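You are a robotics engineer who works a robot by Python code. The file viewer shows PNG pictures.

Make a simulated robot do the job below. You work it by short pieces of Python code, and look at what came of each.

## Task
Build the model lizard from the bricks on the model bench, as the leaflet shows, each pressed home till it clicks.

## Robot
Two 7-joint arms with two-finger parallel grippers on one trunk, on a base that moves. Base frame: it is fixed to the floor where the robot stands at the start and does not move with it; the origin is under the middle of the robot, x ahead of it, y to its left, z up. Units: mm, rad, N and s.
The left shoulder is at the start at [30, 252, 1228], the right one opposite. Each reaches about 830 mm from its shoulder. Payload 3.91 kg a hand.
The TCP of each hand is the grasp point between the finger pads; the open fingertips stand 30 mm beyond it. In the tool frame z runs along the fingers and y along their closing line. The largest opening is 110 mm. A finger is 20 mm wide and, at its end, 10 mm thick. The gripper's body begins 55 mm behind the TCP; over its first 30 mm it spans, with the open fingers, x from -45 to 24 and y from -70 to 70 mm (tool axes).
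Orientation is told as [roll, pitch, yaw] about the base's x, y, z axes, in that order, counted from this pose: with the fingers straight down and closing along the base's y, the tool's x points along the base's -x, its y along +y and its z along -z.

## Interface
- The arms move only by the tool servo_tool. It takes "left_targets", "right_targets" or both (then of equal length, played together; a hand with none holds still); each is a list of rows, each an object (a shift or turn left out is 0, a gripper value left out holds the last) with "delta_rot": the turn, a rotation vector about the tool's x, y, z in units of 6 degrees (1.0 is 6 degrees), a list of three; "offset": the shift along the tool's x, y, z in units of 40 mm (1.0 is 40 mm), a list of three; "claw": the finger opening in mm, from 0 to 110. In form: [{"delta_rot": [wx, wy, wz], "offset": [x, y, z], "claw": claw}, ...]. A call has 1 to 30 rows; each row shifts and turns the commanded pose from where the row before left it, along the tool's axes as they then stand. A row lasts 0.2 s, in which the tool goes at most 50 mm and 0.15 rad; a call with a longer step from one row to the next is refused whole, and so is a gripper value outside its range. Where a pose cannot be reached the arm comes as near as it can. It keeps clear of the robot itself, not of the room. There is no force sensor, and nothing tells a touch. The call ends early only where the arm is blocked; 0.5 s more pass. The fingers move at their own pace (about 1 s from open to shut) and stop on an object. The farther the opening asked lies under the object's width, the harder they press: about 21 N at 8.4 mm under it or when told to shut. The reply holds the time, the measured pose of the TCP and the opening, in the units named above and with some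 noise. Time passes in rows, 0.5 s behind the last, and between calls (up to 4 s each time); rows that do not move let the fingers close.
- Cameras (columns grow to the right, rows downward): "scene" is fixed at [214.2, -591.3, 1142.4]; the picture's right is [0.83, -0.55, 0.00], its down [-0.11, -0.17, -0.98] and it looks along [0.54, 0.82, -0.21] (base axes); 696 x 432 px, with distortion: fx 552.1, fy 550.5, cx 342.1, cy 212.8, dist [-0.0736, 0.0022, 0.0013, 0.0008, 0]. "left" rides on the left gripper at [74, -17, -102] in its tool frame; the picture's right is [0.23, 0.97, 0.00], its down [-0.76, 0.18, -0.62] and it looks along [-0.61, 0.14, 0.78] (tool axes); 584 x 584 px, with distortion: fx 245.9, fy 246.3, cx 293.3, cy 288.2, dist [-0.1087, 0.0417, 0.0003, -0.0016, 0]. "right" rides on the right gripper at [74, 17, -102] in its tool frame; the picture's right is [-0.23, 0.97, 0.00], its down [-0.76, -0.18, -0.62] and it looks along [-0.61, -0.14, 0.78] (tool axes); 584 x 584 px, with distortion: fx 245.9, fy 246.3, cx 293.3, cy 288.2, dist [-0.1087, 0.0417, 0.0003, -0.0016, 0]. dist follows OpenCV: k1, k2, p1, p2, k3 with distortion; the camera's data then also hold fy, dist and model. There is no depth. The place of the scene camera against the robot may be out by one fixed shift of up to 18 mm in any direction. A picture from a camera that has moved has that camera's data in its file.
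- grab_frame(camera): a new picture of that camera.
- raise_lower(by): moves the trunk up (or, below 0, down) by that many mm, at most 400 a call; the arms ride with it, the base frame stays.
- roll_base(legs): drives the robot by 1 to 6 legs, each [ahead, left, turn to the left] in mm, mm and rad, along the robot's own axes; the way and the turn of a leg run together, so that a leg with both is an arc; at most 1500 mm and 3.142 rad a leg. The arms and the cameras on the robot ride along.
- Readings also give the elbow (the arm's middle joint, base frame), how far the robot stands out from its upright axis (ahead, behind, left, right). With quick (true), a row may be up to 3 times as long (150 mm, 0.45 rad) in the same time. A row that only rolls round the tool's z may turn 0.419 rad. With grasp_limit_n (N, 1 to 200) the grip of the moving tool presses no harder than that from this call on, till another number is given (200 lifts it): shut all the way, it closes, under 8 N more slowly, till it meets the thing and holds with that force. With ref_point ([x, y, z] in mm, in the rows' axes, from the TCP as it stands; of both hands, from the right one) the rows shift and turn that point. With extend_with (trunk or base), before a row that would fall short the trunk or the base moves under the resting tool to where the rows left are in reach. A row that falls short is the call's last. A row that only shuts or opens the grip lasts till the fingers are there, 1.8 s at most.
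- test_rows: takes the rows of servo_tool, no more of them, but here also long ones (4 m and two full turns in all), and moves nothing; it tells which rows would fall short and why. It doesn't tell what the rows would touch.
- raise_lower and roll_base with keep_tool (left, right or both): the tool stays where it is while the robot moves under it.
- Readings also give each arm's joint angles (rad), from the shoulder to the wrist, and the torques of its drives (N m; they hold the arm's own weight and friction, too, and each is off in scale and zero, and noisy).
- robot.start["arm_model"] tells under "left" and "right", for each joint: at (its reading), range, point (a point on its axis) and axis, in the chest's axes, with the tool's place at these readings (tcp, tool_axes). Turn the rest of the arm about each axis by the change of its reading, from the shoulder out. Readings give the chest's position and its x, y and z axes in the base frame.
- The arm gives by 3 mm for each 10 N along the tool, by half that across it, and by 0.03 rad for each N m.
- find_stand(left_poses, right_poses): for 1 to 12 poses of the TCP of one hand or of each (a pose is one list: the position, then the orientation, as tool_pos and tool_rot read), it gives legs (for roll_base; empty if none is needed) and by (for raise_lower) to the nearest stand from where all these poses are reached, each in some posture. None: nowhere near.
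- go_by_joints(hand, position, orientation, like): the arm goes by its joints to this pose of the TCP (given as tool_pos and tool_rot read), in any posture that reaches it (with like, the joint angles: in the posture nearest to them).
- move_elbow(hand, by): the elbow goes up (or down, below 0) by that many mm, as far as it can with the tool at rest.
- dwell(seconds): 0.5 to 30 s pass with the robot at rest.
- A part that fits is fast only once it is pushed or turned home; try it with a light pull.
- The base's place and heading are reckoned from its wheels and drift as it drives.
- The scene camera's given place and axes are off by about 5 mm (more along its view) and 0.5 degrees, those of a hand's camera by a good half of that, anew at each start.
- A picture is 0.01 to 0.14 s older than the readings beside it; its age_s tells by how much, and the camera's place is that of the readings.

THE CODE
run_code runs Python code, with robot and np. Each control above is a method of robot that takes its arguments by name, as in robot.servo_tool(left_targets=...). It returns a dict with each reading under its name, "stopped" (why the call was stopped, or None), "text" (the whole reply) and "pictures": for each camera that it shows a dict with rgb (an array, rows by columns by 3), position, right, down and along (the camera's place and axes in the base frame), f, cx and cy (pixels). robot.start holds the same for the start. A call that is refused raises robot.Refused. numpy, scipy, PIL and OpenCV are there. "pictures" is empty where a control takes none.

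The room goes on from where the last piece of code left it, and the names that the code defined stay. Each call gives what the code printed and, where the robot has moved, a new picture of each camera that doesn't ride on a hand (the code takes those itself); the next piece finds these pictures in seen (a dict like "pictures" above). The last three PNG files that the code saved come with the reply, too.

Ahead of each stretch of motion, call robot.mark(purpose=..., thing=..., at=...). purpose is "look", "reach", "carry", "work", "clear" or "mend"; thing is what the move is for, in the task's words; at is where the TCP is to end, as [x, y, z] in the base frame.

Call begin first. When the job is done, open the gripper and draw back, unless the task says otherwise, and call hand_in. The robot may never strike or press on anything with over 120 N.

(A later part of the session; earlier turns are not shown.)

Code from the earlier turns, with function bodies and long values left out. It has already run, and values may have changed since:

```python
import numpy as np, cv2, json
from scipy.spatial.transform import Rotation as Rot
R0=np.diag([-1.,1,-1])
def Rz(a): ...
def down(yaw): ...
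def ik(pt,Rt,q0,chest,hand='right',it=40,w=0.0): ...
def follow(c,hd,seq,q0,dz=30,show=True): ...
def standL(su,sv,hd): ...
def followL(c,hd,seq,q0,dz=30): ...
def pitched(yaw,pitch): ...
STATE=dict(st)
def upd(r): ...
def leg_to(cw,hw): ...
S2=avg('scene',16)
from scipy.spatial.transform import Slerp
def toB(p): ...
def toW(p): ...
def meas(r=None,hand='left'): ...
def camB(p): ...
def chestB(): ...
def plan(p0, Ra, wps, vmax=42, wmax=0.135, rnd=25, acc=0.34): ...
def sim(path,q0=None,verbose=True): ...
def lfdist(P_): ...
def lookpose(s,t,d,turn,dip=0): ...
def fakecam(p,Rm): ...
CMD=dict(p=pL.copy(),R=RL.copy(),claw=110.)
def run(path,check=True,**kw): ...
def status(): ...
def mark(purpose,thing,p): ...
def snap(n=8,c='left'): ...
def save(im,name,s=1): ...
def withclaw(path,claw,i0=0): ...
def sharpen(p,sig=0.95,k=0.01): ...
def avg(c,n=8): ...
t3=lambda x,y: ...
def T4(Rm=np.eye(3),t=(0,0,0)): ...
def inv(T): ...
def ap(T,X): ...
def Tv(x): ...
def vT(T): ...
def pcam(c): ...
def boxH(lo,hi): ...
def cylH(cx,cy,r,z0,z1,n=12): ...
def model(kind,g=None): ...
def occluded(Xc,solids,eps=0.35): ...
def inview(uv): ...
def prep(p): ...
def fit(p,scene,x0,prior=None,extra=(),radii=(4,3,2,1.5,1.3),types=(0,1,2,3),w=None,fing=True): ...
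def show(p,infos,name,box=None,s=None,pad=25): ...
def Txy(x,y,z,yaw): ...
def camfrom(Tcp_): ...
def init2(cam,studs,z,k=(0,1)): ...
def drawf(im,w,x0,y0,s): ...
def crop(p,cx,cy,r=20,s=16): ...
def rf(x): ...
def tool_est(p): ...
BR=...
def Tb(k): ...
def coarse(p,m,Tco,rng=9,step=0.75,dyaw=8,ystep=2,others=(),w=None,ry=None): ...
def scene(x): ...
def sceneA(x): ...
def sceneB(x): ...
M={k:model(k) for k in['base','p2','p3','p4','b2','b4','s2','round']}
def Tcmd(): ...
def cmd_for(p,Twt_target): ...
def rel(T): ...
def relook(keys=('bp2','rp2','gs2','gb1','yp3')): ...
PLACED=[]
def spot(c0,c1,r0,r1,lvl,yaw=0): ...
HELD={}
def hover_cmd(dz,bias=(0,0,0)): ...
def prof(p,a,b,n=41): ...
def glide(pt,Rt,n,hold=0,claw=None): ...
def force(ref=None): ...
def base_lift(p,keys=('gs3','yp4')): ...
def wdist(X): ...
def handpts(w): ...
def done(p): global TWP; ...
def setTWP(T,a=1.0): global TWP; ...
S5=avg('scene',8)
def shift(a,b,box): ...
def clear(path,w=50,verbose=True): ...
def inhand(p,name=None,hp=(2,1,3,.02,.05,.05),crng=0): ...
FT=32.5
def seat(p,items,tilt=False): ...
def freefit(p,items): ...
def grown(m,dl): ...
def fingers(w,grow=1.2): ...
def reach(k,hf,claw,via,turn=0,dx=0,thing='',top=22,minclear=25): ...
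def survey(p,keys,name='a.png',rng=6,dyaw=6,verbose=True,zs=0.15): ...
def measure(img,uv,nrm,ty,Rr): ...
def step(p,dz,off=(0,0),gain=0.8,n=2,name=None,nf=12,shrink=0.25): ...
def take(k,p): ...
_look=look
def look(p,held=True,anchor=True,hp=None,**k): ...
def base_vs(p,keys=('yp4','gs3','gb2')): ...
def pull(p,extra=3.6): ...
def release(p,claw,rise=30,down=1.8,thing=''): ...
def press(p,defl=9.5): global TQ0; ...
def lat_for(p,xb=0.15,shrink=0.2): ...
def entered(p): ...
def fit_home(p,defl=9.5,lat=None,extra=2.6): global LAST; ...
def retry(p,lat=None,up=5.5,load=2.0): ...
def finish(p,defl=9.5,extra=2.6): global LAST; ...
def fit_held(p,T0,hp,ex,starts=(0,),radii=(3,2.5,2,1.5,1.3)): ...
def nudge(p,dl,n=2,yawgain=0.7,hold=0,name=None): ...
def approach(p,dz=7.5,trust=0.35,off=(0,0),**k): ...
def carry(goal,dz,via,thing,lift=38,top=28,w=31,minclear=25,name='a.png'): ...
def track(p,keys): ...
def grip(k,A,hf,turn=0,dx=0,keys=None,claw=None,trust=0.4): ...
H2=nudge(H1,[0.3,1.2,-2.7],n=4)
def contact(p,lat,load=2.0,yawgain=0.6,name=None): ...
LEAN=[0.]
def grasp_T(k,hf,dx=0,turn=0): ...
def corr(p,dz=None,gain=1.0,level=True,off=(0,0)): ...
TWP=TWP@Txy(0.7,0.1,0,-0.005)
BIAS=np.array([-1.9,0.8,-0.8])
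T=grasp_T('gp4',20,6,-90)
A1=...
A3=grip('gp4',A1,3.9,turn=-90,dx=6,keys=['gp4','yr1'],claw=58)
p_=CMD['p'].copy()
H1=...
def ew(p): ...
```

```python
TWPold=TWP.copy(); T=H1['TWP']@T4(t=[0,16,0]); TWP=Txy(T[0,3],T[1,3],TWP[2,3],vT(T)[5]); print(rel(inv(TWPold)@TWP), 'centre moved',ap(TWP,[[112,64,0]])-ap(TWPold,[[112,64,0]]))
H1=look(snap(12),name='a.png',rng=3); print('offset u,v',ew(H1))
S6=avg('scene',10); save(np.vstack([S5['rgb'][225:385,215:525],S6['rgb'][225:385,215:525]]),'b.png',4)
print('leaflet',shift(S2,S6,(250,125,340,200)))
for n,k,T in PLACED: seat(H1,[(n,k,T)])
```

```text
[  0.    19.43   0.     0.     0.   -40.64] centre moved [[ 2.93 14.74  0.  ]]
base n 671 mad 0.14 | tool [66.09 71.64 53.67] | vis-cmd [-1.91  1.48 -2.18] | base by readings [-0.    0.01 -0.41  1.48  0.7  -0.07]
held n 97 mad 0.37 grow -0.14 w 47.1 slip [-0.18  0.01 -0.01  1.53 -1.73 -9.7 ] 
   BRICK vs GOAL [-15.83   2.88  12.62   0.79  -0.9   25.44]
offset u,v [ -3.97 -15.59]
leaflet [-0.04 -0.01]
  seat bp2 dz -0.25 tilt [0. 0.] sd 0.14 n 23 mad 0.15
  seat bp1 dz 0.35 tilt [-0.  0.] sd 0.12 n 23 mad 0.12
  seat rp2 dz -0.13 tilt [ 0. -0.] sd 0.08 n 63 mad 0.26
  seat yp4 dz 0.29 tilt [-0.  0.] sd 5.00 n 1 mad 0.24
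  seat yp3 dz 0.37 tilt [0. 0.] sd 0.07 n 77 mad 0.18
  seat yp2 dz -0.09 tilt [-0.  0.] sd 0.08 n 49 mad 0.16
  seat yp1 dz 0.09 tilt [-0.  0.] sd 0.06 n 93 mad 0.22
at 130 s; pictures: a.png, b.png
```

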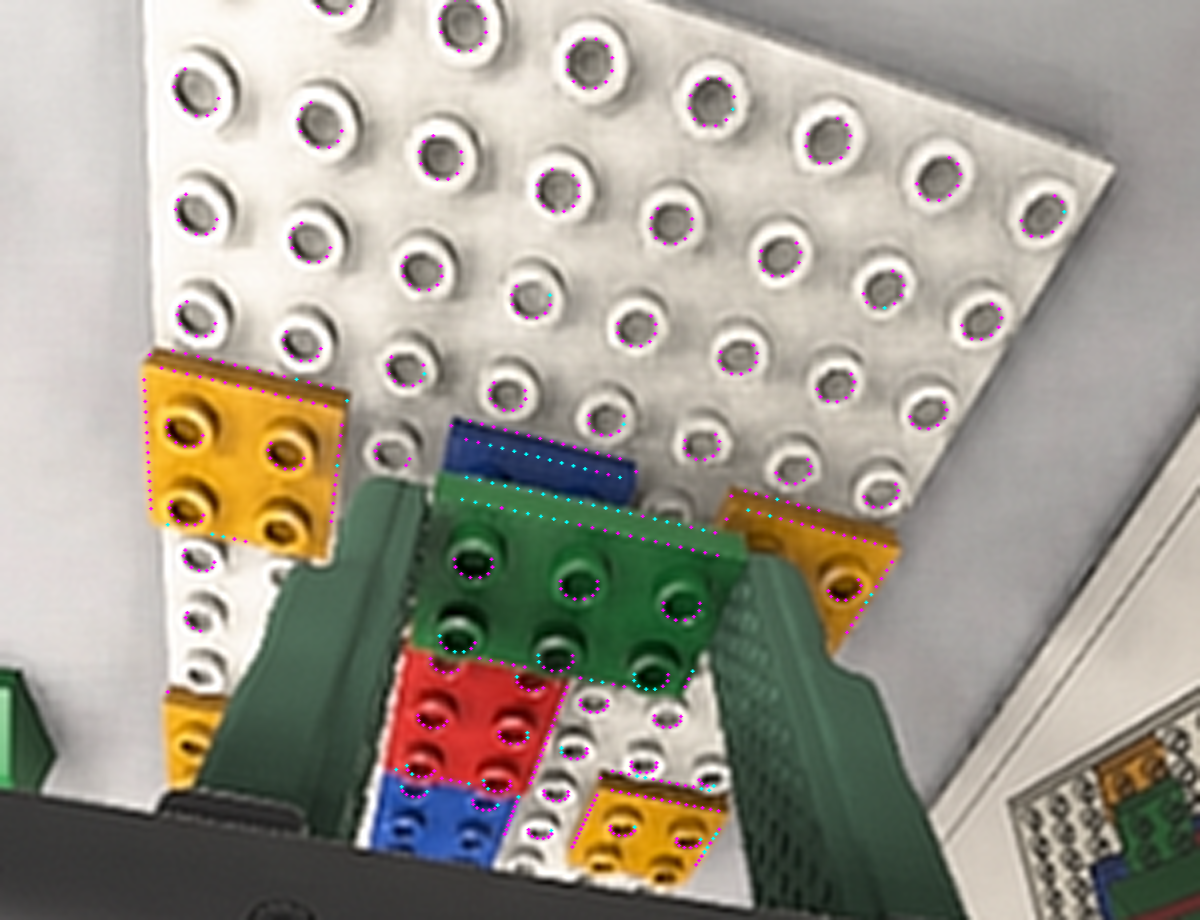

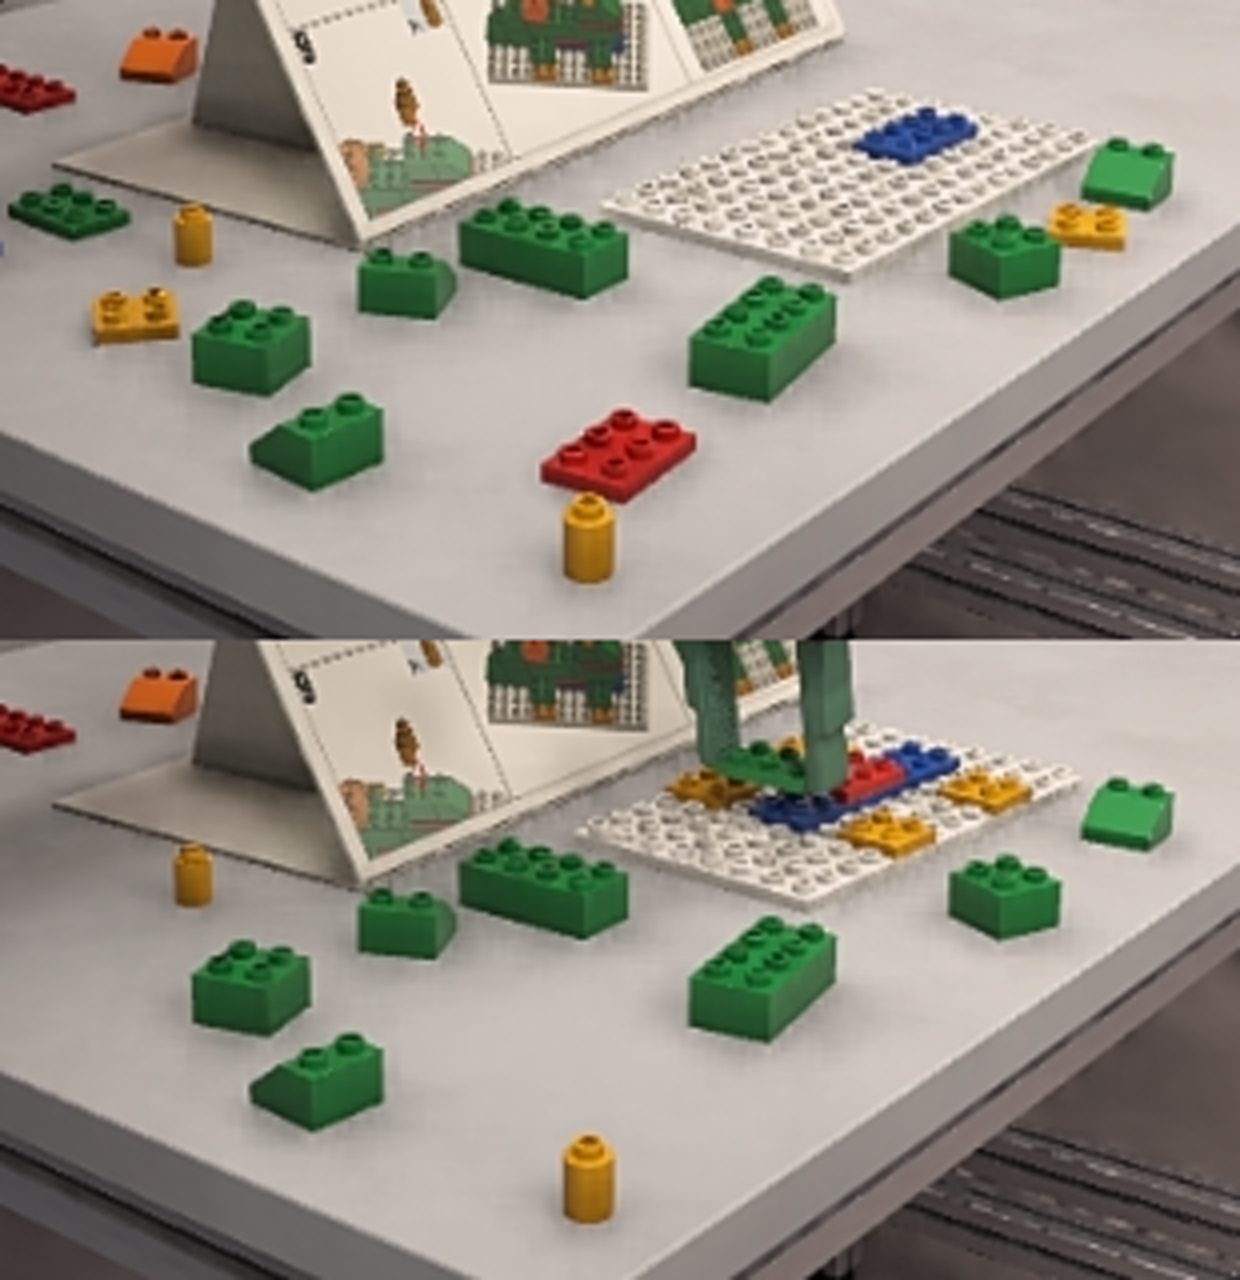

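```python
ex=[(M[k],H1['Tcp']@T) for n,k,T in PLACED]
for hp in [(2,2,0.1,.003,.003,.05),(2,2,0.1,.1,.1,.05),(2,2,2,.1,.1,.05)]:
    T,inf2,gr=fit_held(H1,HELD['T0'],hp,ex); print(hp,rel(inv(HELD['T0'])@T),gr,inf2['mad'],inf2['n'])
a_=show(H1,[inf2],None,box=(240,215,350,295),s=9)
T,inf3,gr=fit_held(A3,HELD['T0'],(2,2,0.1,.003,.003,.05),[]); print('A3',rel(inv(HELD['T0'])@T),gr,inf3['mad'])
b_=show(A3,[inf3],None,box=(240,215,350,295),s=9); save(np.vstack([b_,a_]),'a.png')
```

```text
(2, 2, 0.1, 0.003, 0.003, 0.05) [ -0.22   0.02  -0.01   1.46  -0.17 -14.51] -0.11410922201649251 0.4048103406902844 97
(2, 2, 0.1, 0.1, 0.1, 0.05) [ -0.06   0.22   0.01  17.43 -12.8   -9.  ] 0.018452831885251736 0.395995091474406 97
(2, 2, 2, 0.1, 0.1, 0.05) [ -0.15   0.66   0.5   19.87 -10.17 -12.15] 0.009229063788305961 0.39355131494199025 96
A3 [-0.01 -0.    0.    0.04  0.82 -0.49] 0.04442469269312923 0.15279031443086377
at 130 s; pictures: a.png
```

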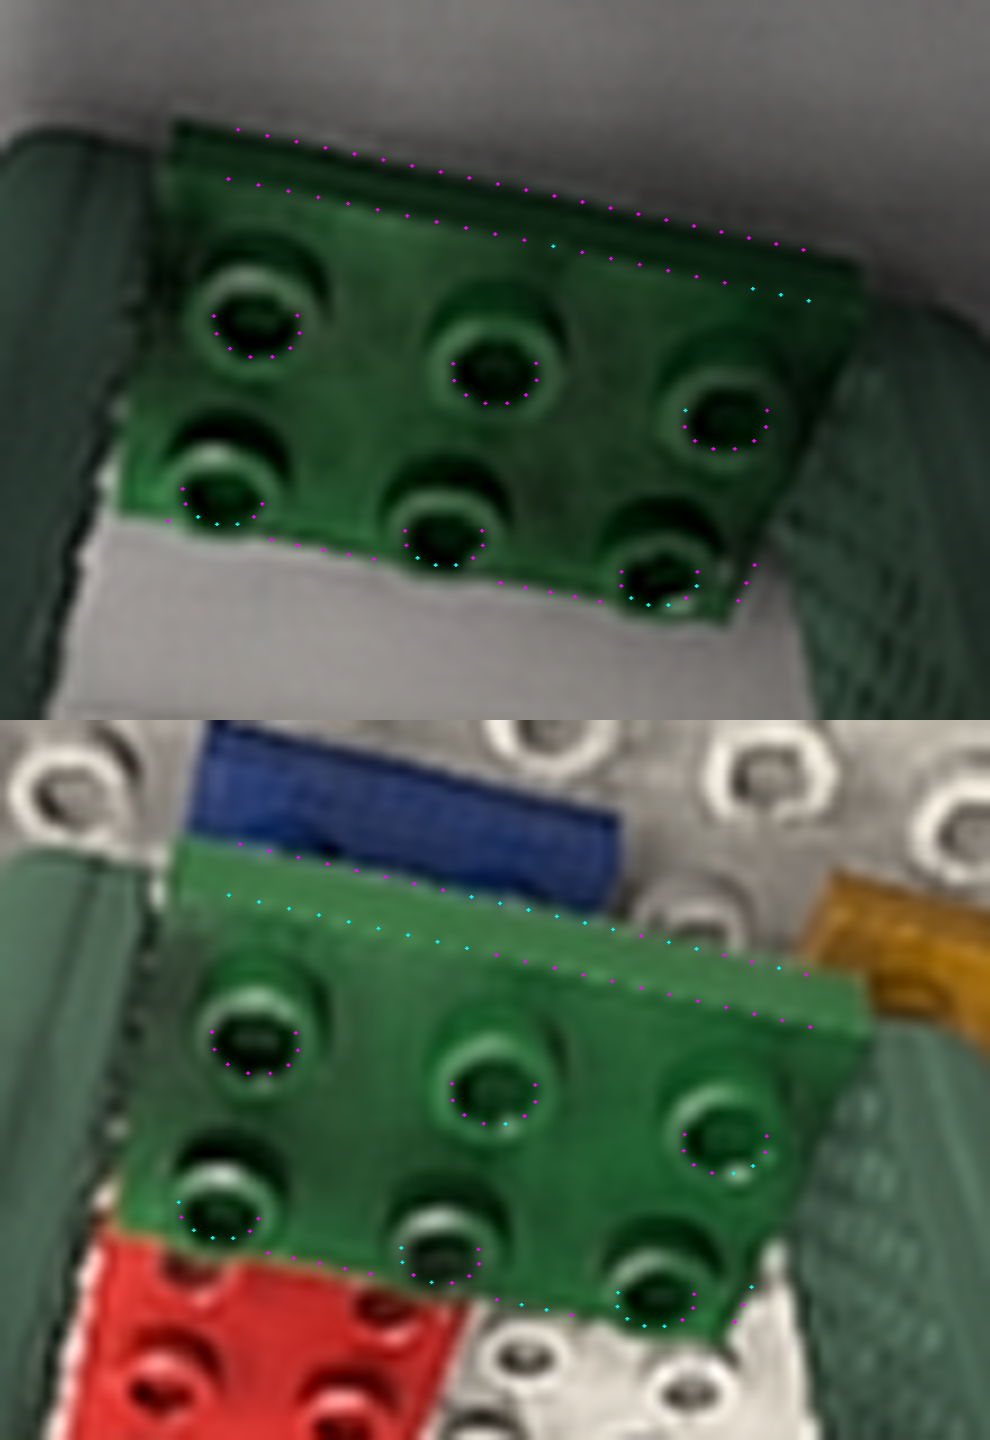

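```python
def look(p,held=True,anchor=True,hp=None,**k):
    if held and anchor: HELD['T']=HELD['T0'].copy()
    return _look(p,held=held,hp=hp or ((0.06,0.06,0.05,0.002,0.002,0.002) if anchor else (2,1,3,.01,.03,.03)),**k)
H1=look(H1,name=None); print(ew(H1))
def goto(p,dz,off=(0,0),n=4,lift=0,yawgain=1.0,name=None):
    """turn and shift so the held piece stands dz over its goal, off (u,v) from it"""
    o=np.linalg.solve((TWP@HELD['goal'])[:2,:2],np.array(off,float)); cp_,cR_=corr(p,dz=dz,off=o)
    dl=cp_-CMD['p']; rows=[]; sl=Slerp([0,1],Rot.from_matrix(np.array([CMD['R'],cR_])))
    for k in range(1,n+1):
        a=min(1,k/(n/2)); b=max(0,(k-n/4)/(n*0.75)); rows.append((CMD['p']+dl*[a,a,b],sl(a).as_matrix(),None))
    run(rows); p2=look(snap(12),name=name,verbose=False); print('cmd',dl,'-> offset u,v',ew(p2),'z %.2f'%p2['e'][2],'rot',p2['e'][3:],'vis-cmd',p2['Twt'][:3,3]-p2['cmd']); return p2
mark('carry','green 2x3 plate',H1['Twt'][:3,3]+[4,16,-12])
H2=goto(H1,8.0,off=(-0.9,-0.3),n=5)
```

```text
base n 671 mad 0.14 | tool [66.09 71.64 53.67] | vis-cmd [-1.91  1.48 -2.18] | base by readings [-0.    0.01 -0.41  1.48  0.7  -0.07]
held n 98 mad 0.39 grow -0.20 w 47.1 slip [-0.01 -0.03  0.01  0.91 -0.69 -0.34] 
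   BRICK vs GOAL [-15.66   2.85  12.64   0.16   0.13  34.8 ]
[ -3.93 -15.42]
cmd [ 2.96 15.51 -4.62] -> offset u,v [-1.77 -0.39] z 8.50 rot [-1.71 -1.34  4.81] vis-cmd [-2.77  1.3  -1.72]
at 131 s; pictures: scene
```

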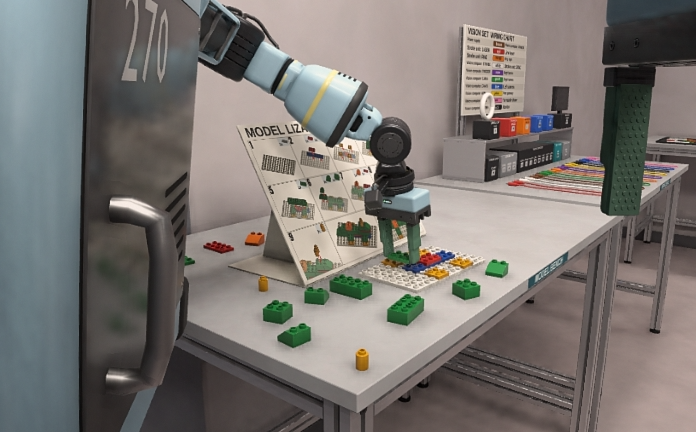

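```python
def nudge(p,dl,n=3,yawgain=0.7,hold=0,name=None):
    cp_,cR_=corr(p); R_=Slerp([0,1],Rot.from_matrix(np.array([CMD['R'],cR_])))(yawgain).as_matrix()
    c=inv(p['Tpt'])@p['Tpb']; keep=CMD['R']@c[:3,3]-R_@c[:3,3]
    run(glide(CMD['p']+np.array(dl,float)+keep,R_,n,hold=hold)); p2=look(snap(12),name=name,verbose=False,rng=4.5)
    print('cmd',np.array(dl,float),'-> offset u,v',ew(p2),'z %.2f'%p2['e'][2],'rot',p2['e'][3:],'vis-cmd',p2['Twt'][:3,3]-p2['cmd']); return p2
def contact(p,lat,load=2.0,yawgain=0.6,name=None):
    cp_,cR_=corr(p); cR_=Slerp([0,1],Rot.from_matrix(np.array([CMD['R'],cR_])))(yawgain).as_matrix()
    c=inv(p['Tpt'])@p['Tpb']; keep=CMD['R']@c[:3,3]-cR_@c[:3,3]
    z=p['e'][2]; c=CMD['p']+np.r_[lat,0]+keep; zs=[z_ for z_ in(11,8.5,6.7,5.3,4.2,2.8) if z_<z-0.6]+[3.0-load]
    if z<6.8: zs=[z]+zs
    mark('work',HELD.get('thing','brick'),c+BIAS-[0,0,z])
    run([(c+[0,0,z_-z],cR_,None) for z_ in zs]); p2=look(snap(12),name=name,verbose=False)
    print('contact: lat',np.array(lat),'-> offset u,v',ew(p2),'z %.2f'%p2['e'][2],'rot',p2['e'][3:],'vis-cmd',p2['Twt'][:3,3]-p2['cmd']); return p2
H3=nudge(H2,[0.8,0.3,-3.0])
```

```text
cmd [ 0.8  0.3 -3. ] -> offset u,v [ 0.49 -0.34] z 5.89 rot [-0.56 -1.93  5.27] vis-cmd [-1.31  1.   -1.32]
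at 132 s; pictures: scene
```

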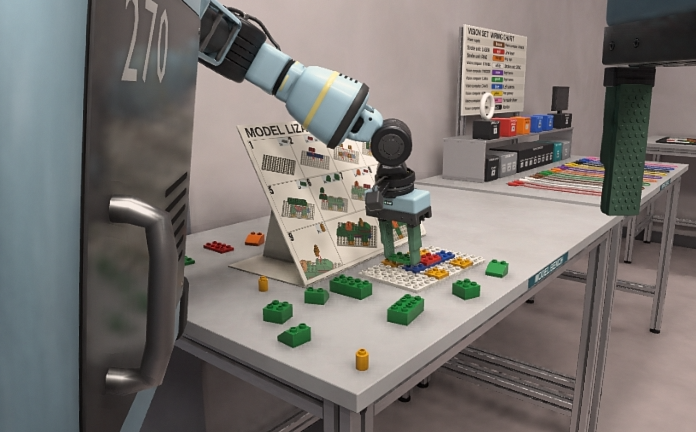

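```python
H4=contact(H3,[-0.35,0.3],name='a.png')
```

```text
contact: lat [-0.35  0.3 ] -> offset u,v [-0.11 -0.74] z 3.76 rot [-3.94 -2.16 -3.65] vis-cmd [-1.61  0.33  1.43]
at 133 s; pictures: scene, a.png
```

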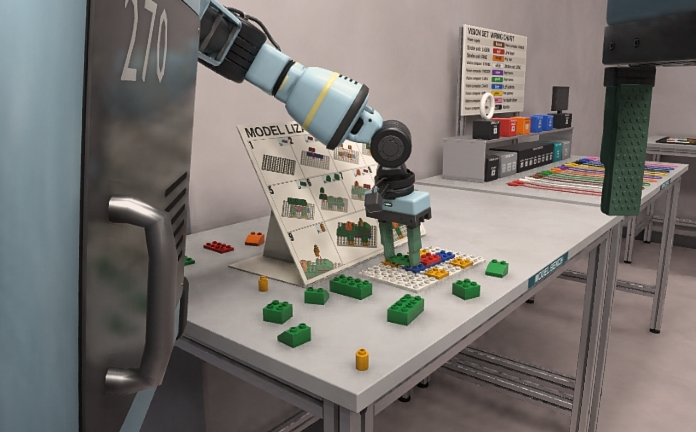

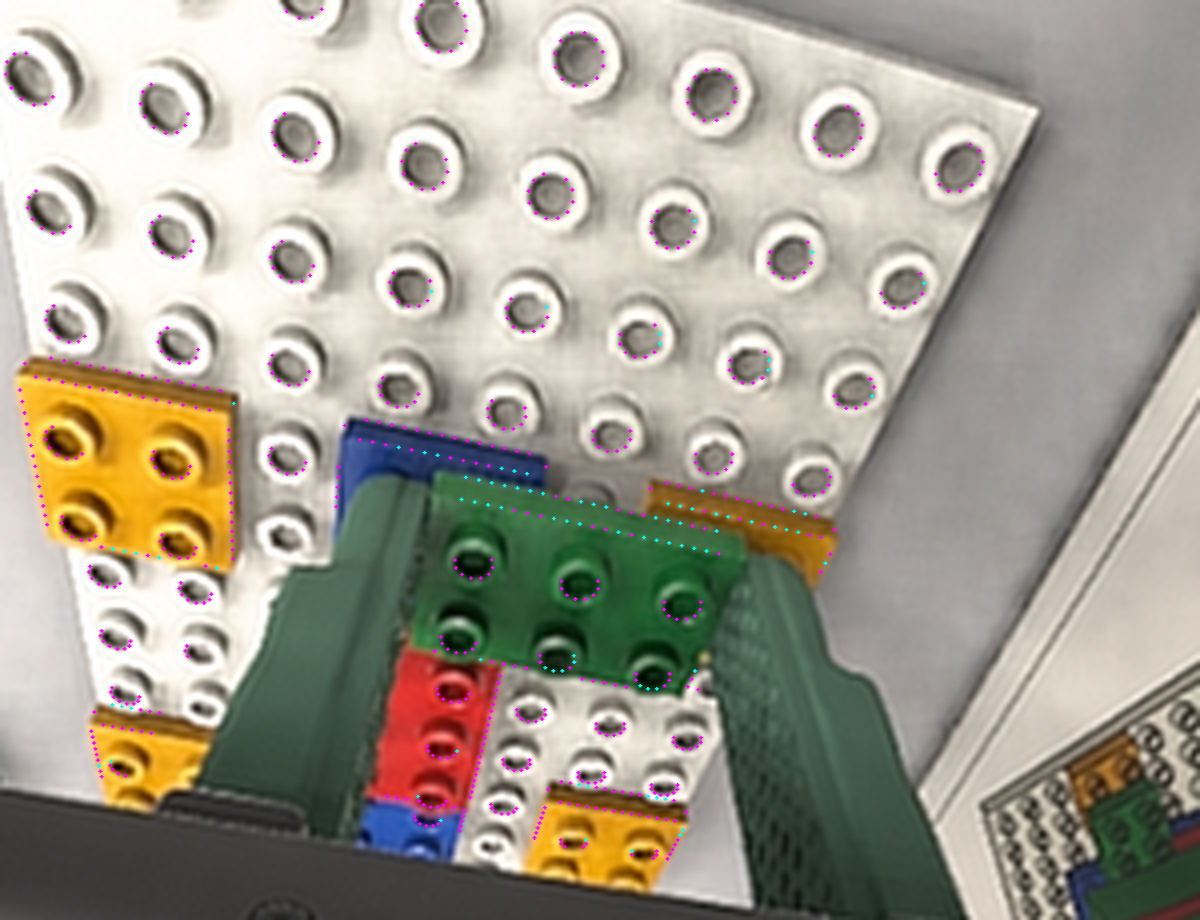

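```python
def retry(p,lat=None,up=3.2,load=2.0,yawgain=0.5):
    lat=-ew(p) if lat is None else np.array(lat)
    cp_,cR_=corr(p); cR_=Slerp([0,1],Rot.from_matrix(np.array([CMD['R'],cR_])))(yawgain).as_matrix()
    c=inv(p['Tpt'])@p['Tpb']; keep=CMD['R']@c[:3,3]-cR_@c[:3,3]
    c=CMD['p']+np.r_[lat,0]+keep; z0=c[2]; zt=z0+max(0,(p['Twt'][2,3]-p['cmd'][2])-BIAS[2])
    mark('mend',HELD['thing'],c+BIAS)
    rows=[(np.r_[CMD['p'][:2],zt+up*0.6],CMD['R'],None)]+[(np.r_[c[:2],z_],cR_,None) for z_ in(zt+up,zt+up,zt+up*0.6,zt+0.7,zt-1,zt-1-load)]
    run(rows); p2=look(snap(12),name=None,verbose=False)
    print('retry: lat',lat,'-> offset u,v',ew(p2),'z %.2f'%p2['e'][2],'rot',p2['e'][3:],'vis-cmd',p2['Twt'][:3,3]-p2['cmd']); return p2
BIAS=np.array([-1.7,0.8,-1.3])
H5=retry(H4,[0.0,0.65],up=2.3,yawgain=0.2)
```

```text
retry: lat [0.   0.65] -> offset u,v [0.44 0.03] z 3.04 rot [-2.08  0.36 -2.62] vis-cmd [-1.    0.54  1.01]
at 135 s; pictures: scene
```

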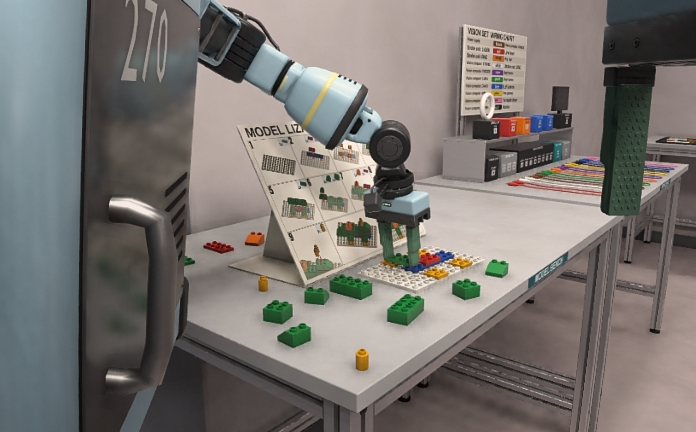

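```python
def regrip_studs(p,open_,turn,dx=0,zrest=3.2):
    Tt=HELD['goal']@T4(Rz(np.radians(turn))@R0,[0,0,zrest+6.4+1.0+FT])@T4(t=[dx,0,0])
    dz=(p['Twt'][2,3]-p['cmd'][2])-BIAS[2]; c=CMD['p']+[0,0,dz]; R_=CMD['R']
    run([(c,R_,None),(c,R_,open_)])
    T=T4(R_,c)@inv(p['Tpt'])@Tt; tp,tR=T[:3,3],T[:3,:3]
    sl=Slerp([0,1],Rot.from_matrix(np.array([R_,tR])))
    run([(c+(tp-c)*[a,a,b],sl(a).as_matrix(),None) for a,b in[(0.15,0.7),(0.6,1.25),(1,1.25),(1,1),(1,1)]]+[(tp,tR,0)])
    HELD['T0']=inv(Tt)@HELD['goal']@T4(t=[0,0,zrest]); p2=look(snap(12),held=False,name=None,verbose=False)
    HELD['T0']=inv(p2['Tpt'])@HELD['goal']@T4(t=[0,0,zrest]); p2=look(p2,name='a.png',verbose=False,hp=(.5,.5,.5,.01,.01,.01))
    print('regrip w',p2['w'],'tool',rel(inv(Tt)@p2['Tpt']),'brick',p2['e']); return p2
H6=regrip_studs(H5,54,-90)
```

```text
regrip w 40.7 tool [-1.06 -0.05  0.97  3.27  3.99 -3.1 ] brick [ 0.04 -0.08  2.9   2.26 -1.07 -2.39]
at 137 s; pictures: scene, a.png
```

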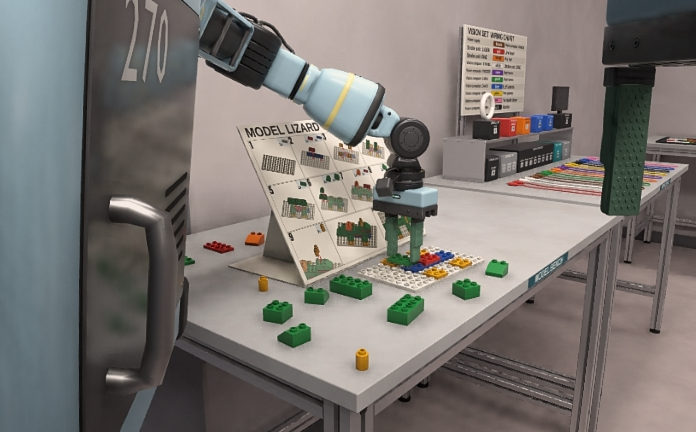

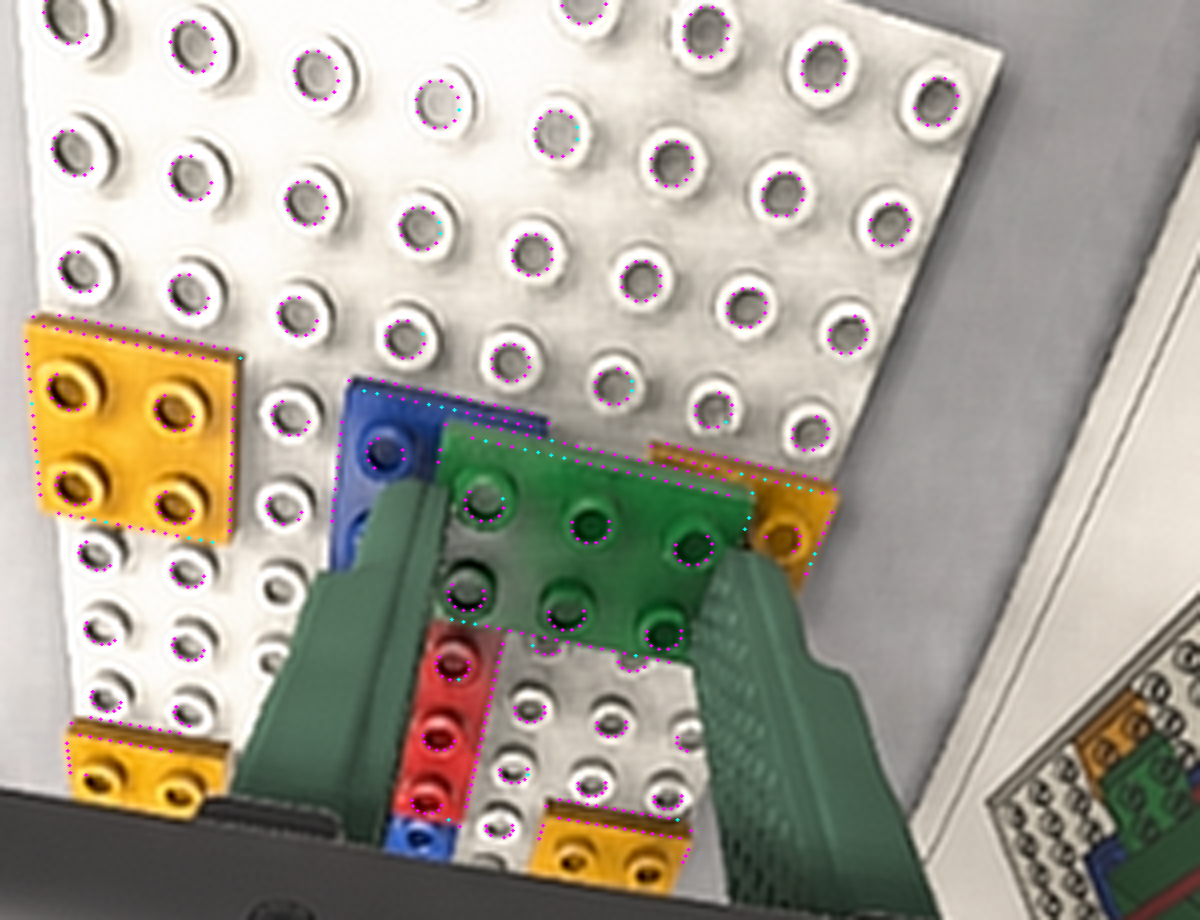

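```python
HELD['T0']=HELD['T'].copy()
ok=finish(H6,9.0,extra=2.8)
```

```text
press: tool [80.91 87.87 45.35] dropped 3.17 vis-cmd [-0.13  0.34  8.72] F 19.7 w 40.8 brick [ 0.03 -0.11 -0.28 -1.72 -2.23 -0.95]
  seat gp4 dz -0.03 tilt [ 0. -0.] sd 0.06 n 109 mad 0.21
pull: hand moved against base [ 0.04  0.01 -0.04] base by readings [-2.47 -0.05  2.36  3.44  4.07 -4.92] brick [-0.01 -0.01 -0.05  0.98 -0.18 -1.2 ] F -4.0
at 140 s; pictures: scene
```

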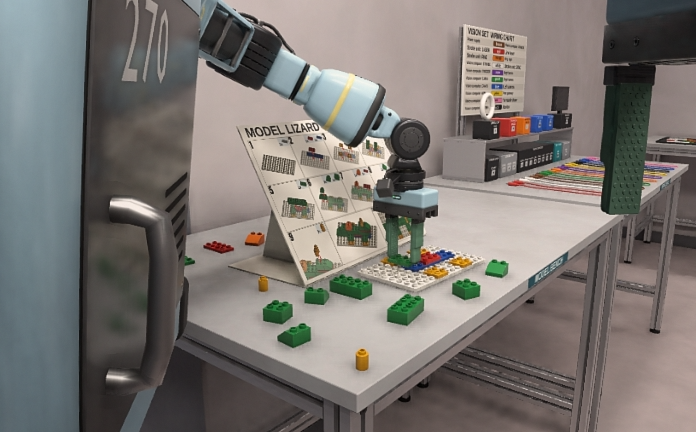

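```python
import inspect
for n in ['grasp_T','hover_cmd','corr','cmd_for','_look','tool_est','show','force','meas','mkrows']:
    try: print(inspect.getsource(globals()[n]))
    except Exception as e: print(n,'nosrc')
S=avg('scene',6); save(S['rgb'],'s.png',2)
P=look(snap(12),name='a.png')
print(TWP, P['TWP'])
```

```text
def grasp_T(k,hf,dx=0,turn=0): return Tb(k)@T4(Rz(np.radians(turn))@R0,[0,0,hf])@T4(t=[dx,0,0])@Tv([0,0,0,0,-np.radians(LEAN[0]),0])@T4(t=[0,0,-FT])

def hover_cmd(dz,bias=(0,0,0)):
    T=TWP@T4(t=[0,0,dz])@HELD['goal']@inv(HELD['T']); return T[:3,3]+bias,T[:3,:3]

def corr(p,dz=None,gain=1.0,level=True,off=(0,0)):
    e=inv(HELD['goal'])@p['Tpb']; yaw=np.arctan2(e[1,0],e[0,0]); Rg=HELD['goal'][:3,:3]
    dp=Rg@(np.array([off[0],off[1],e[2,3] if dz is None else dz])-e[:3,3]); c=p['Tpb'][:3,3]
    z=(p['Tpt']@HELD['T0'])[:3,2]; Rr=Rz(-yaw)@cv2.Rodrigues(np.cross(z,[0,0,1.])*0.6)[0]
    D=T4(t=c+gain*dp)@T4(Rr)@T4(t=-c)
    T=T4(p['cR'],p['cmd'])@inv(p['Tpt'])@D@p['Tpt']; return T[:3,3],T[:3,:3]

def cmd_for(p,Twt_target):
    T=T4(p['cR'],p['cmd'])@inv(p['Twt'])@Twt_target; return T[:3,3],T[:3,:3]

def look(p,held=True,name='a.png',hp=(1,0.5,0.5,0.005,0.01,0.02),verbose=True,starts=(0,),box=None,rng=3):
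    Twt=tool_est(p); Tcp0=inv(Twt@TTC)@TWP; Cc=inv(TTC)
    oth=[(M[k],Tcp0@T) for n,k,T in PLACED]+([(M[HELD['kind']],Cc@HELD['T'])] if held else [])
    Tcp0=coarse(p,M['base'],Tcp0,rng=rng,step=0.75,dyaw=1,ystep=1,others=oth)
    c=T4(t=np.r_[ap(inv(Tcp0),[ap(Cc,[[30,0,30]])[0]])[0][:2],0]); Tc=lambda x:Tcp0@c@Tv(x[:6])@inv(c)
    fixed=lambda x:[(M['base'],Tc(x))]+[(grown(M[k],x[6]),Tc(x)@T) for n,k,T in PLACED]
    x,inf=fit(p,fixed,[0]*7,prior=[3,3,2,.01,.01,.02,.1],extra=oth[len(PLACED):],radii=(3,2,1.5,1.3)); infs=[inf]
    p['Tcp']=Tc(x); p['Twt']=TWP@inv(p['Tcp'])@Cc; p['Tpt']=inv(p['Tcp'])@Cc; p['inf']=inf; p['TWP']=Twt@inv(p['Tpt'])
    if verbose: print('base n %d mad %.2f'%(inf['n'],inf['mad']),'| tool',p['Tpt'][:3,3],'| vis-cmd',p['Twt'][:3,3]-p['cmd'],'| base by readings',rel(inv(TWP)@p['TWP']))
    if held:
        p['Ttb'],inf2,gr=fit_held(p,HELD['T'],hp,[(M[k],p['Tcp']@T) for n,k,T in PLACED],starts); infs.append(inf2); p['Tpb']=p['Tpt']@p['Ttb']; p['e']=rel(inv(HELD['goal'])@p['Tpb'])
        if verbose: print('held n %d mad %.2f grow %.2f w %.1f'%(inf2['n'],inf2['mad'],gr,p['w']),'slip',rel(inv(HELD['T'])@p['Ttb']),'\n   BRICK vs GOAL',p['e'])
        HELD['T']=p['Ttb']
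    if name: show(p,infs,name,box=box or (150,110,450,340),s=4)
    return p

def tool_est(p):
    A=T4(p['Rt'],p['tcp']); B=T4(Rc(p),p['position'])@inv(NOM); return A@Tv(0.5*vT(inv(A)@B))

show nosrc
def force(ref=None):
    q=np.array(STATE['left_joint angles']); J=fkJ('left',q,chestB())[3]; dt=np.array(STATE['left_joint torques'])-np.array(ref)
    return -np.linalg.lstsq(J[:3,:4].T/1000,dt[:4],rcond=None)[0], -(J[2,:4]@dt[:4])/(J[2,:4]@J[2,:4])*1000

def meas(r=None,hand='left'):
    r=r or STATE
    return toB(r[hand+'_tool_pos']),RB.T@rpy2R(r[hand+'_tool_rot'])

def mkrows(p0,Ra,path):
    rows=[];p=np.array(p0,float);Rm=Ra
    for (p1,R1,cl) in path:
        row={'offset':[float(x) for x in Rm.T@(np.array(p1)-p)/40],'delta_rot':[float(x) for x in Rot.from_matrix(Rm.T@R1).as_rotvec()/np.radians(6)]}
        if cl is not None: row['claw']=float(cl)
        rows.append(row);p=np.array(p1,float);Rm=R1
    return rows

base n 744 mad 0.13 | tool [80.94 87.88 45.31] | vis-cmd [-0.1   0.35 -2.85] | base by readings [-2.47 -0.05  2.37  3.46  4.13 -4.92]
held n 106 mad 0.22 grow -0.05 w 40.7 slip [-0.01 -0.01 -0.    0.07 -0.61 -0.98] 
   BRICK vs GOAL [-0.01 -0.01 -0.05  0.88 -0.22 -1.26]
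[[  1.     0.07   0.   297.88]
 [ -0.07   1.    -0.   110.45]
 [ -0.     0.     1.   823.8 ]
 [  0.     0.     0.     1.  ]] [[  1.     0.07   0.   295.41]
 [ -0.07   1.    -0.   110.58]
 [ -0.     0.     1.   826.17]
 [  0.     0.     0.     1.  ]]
at 140 s; pictures: s.png, a.png
```

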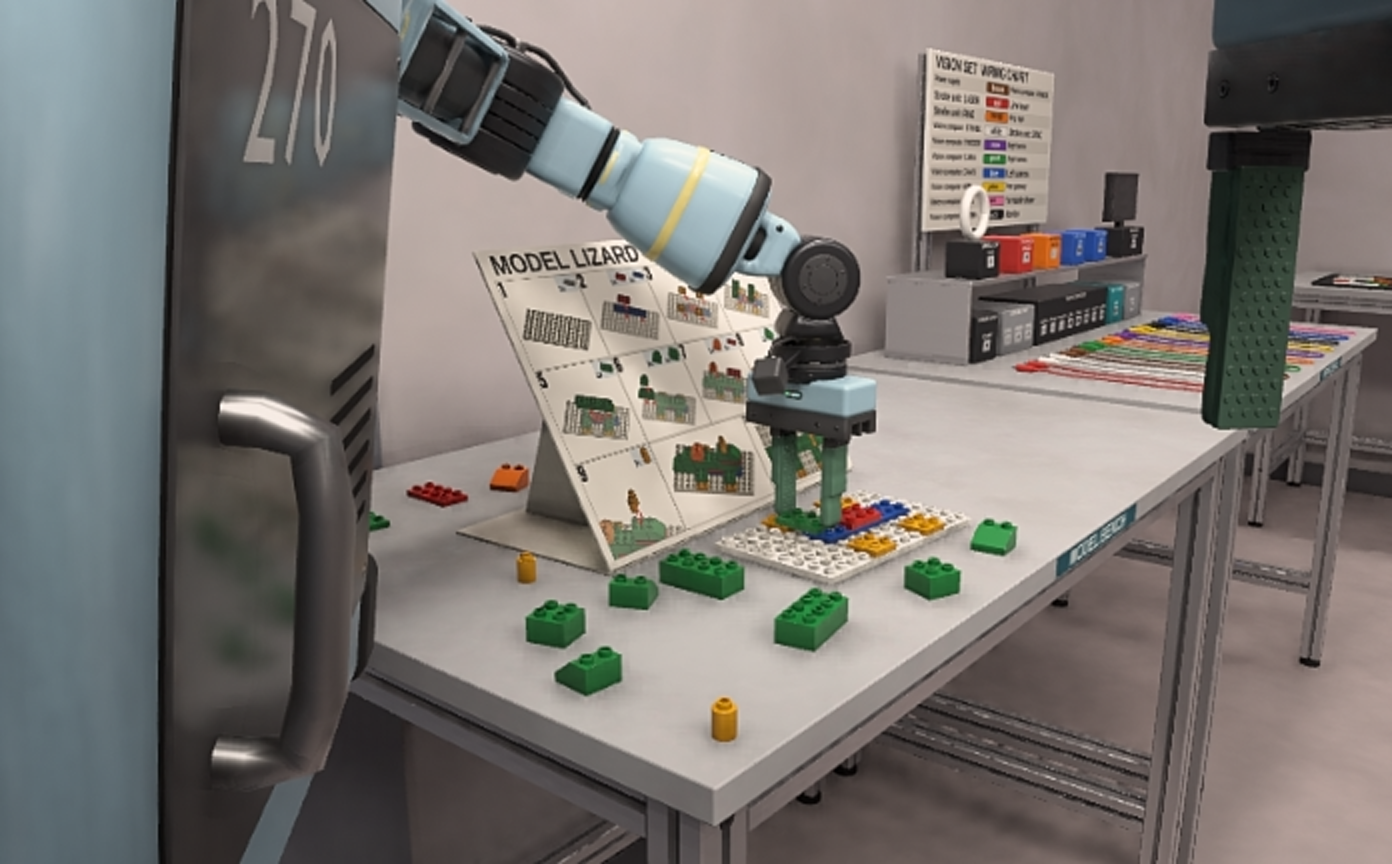

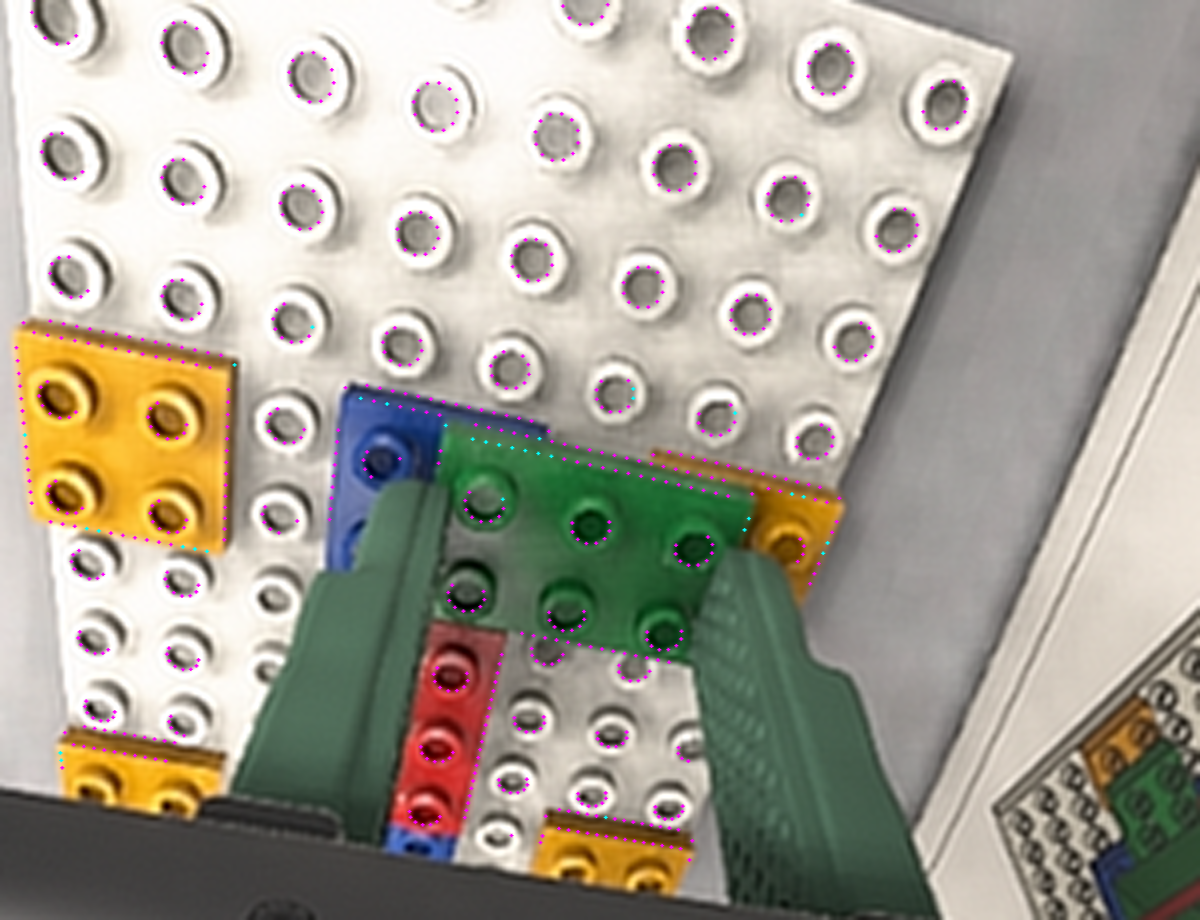

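```python
release(P,48,down=1.6,thing='green 2x3 plate'); LEAN[0]=0
TWP=TWP@Txy(-1.7,0,0,-0.003)
A=reach('gp3',18,48,[(CMD['p']+[0,0,28],CMD['R']),((205,160,899),down(-4)),((105,250,897),down(-4)),((85,400,893),down(-4))],turn=0,dx=-8,thing='green 2x3 plate')
inf=survey(A,['gp3','gp2','gp1'],name='a.png')
save(A['rgb'],'b.png',2)
```

```text
rows 17 hand clear 38 arm clear 52 wall 152 ik err 0 margin 0.13 q [ 0.2   1.97 -1.84  1.94  1.4   0.17  0.77]
t 144.7 tcp [ 67.3  495.71 867.  ] err [-2.67 -2.78 -1.8 ] rot err mrad [ 0.   0.  -1.7] w 47.8 q [ 0.34  1.98 -1.93  1.95  1.39  0.12  0.74] tq [-2.92 17.66 -1.6  -0.66  0.   -0.22 -0.05] elbow [  77.  445. 1360.] chest [ 218.5 -214.7 1261.9]
plane dz 0.09 tilt [ 0.05 -0.12] mad 0.15
  gp3 [ 60.61 498.49] yaw -3.6 n 158 mad 0.19 moved [ 0.32 -1.35]
  gp2 [149.53 542.71] yaw 2.9 n 22 mad 0.50 moved [ 3.83 -0.84]
  gp1 [ 62.63 616.2 ] yaw 19.1 n 145 mad 0.12 moved [ 0.32 -1.  ]
at 145 s; pictures: scene, a.png, b.png
```

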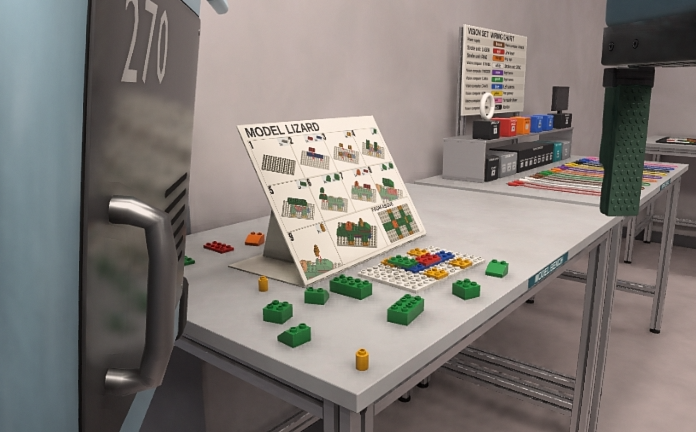

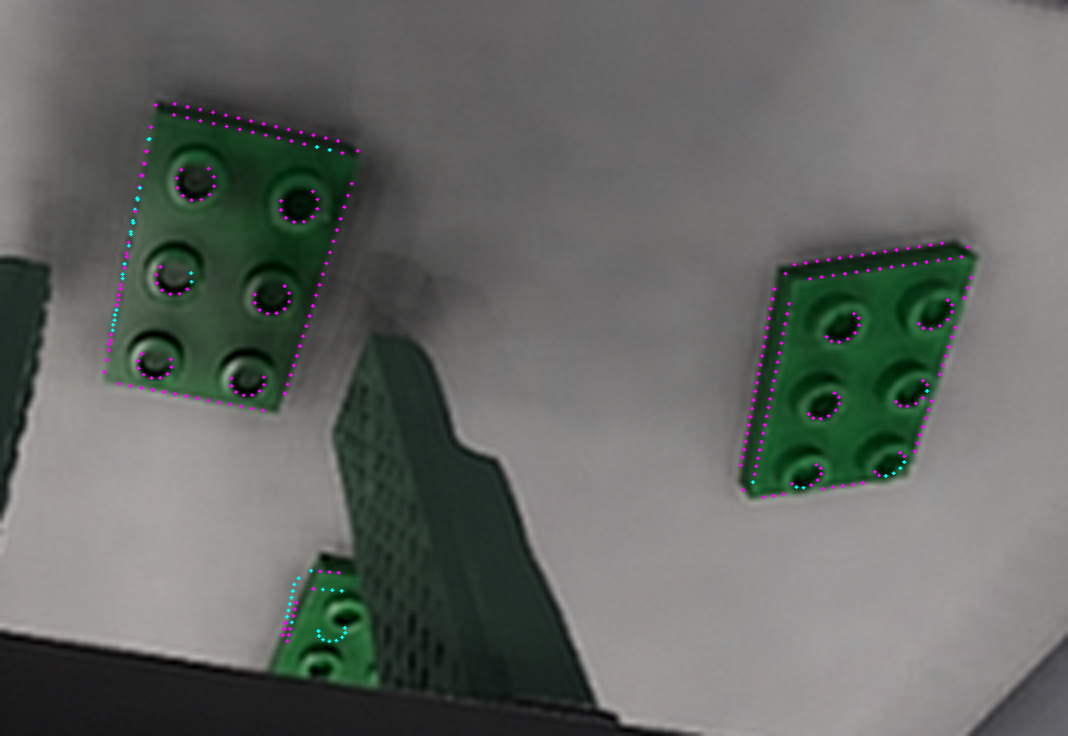

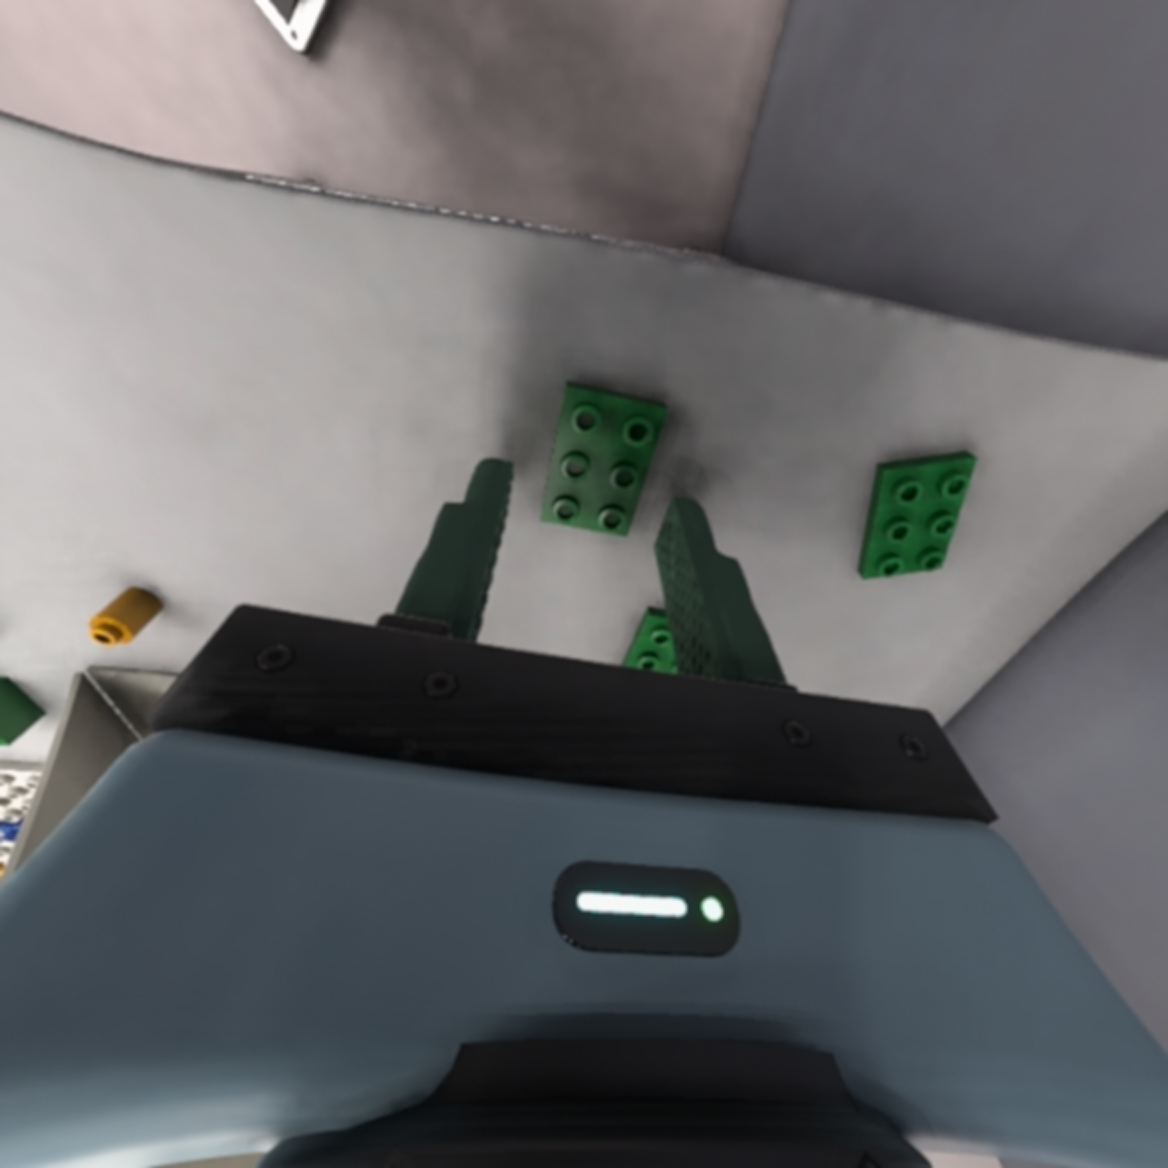

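```python
BR['gp2'][1:]=[145.9,542.6,-0.1026]
A3=grip('gp3',A,7.3,turn=0,dx=-8,keys=['gp3','gp1'],claw=38); status()
save(A3['rgb'][150:330,200:400],'a.png',5)
```

```text
w 24.8
plane dz 0.15 tilt [ 0.18 -0.12] mad 0.15
  gp3 [ 60.57 499.01] yaw -3.8 n 114 mad 0.23 moved [-0.03  0.52]
  gp1 [ 62.43 617.14] yaw 19.2 n 144 mad 0.10 moved [-0.2   0.93]
brick in tool [ -8.7    0.33 -40.07   0.2    0.26  -5.35]
t 146.2 tcp [ 69.26 497.91 857.4 ] err [-1.39 -0.68 -1.05] rot err mrad [-0.6  0.1 -0.6] w 24.8 q [ 0.36  1.95 -1.94  1.92  1.4   0.12  0.74] tq [-2.71 16.44 -1.77 -0.29  0.03 -0.21 -0.15] elbow [  76.  447. 1348.] chest [ 218.4 -214.7 1261.9]
at 146 s; pictures: scene, a.png
```

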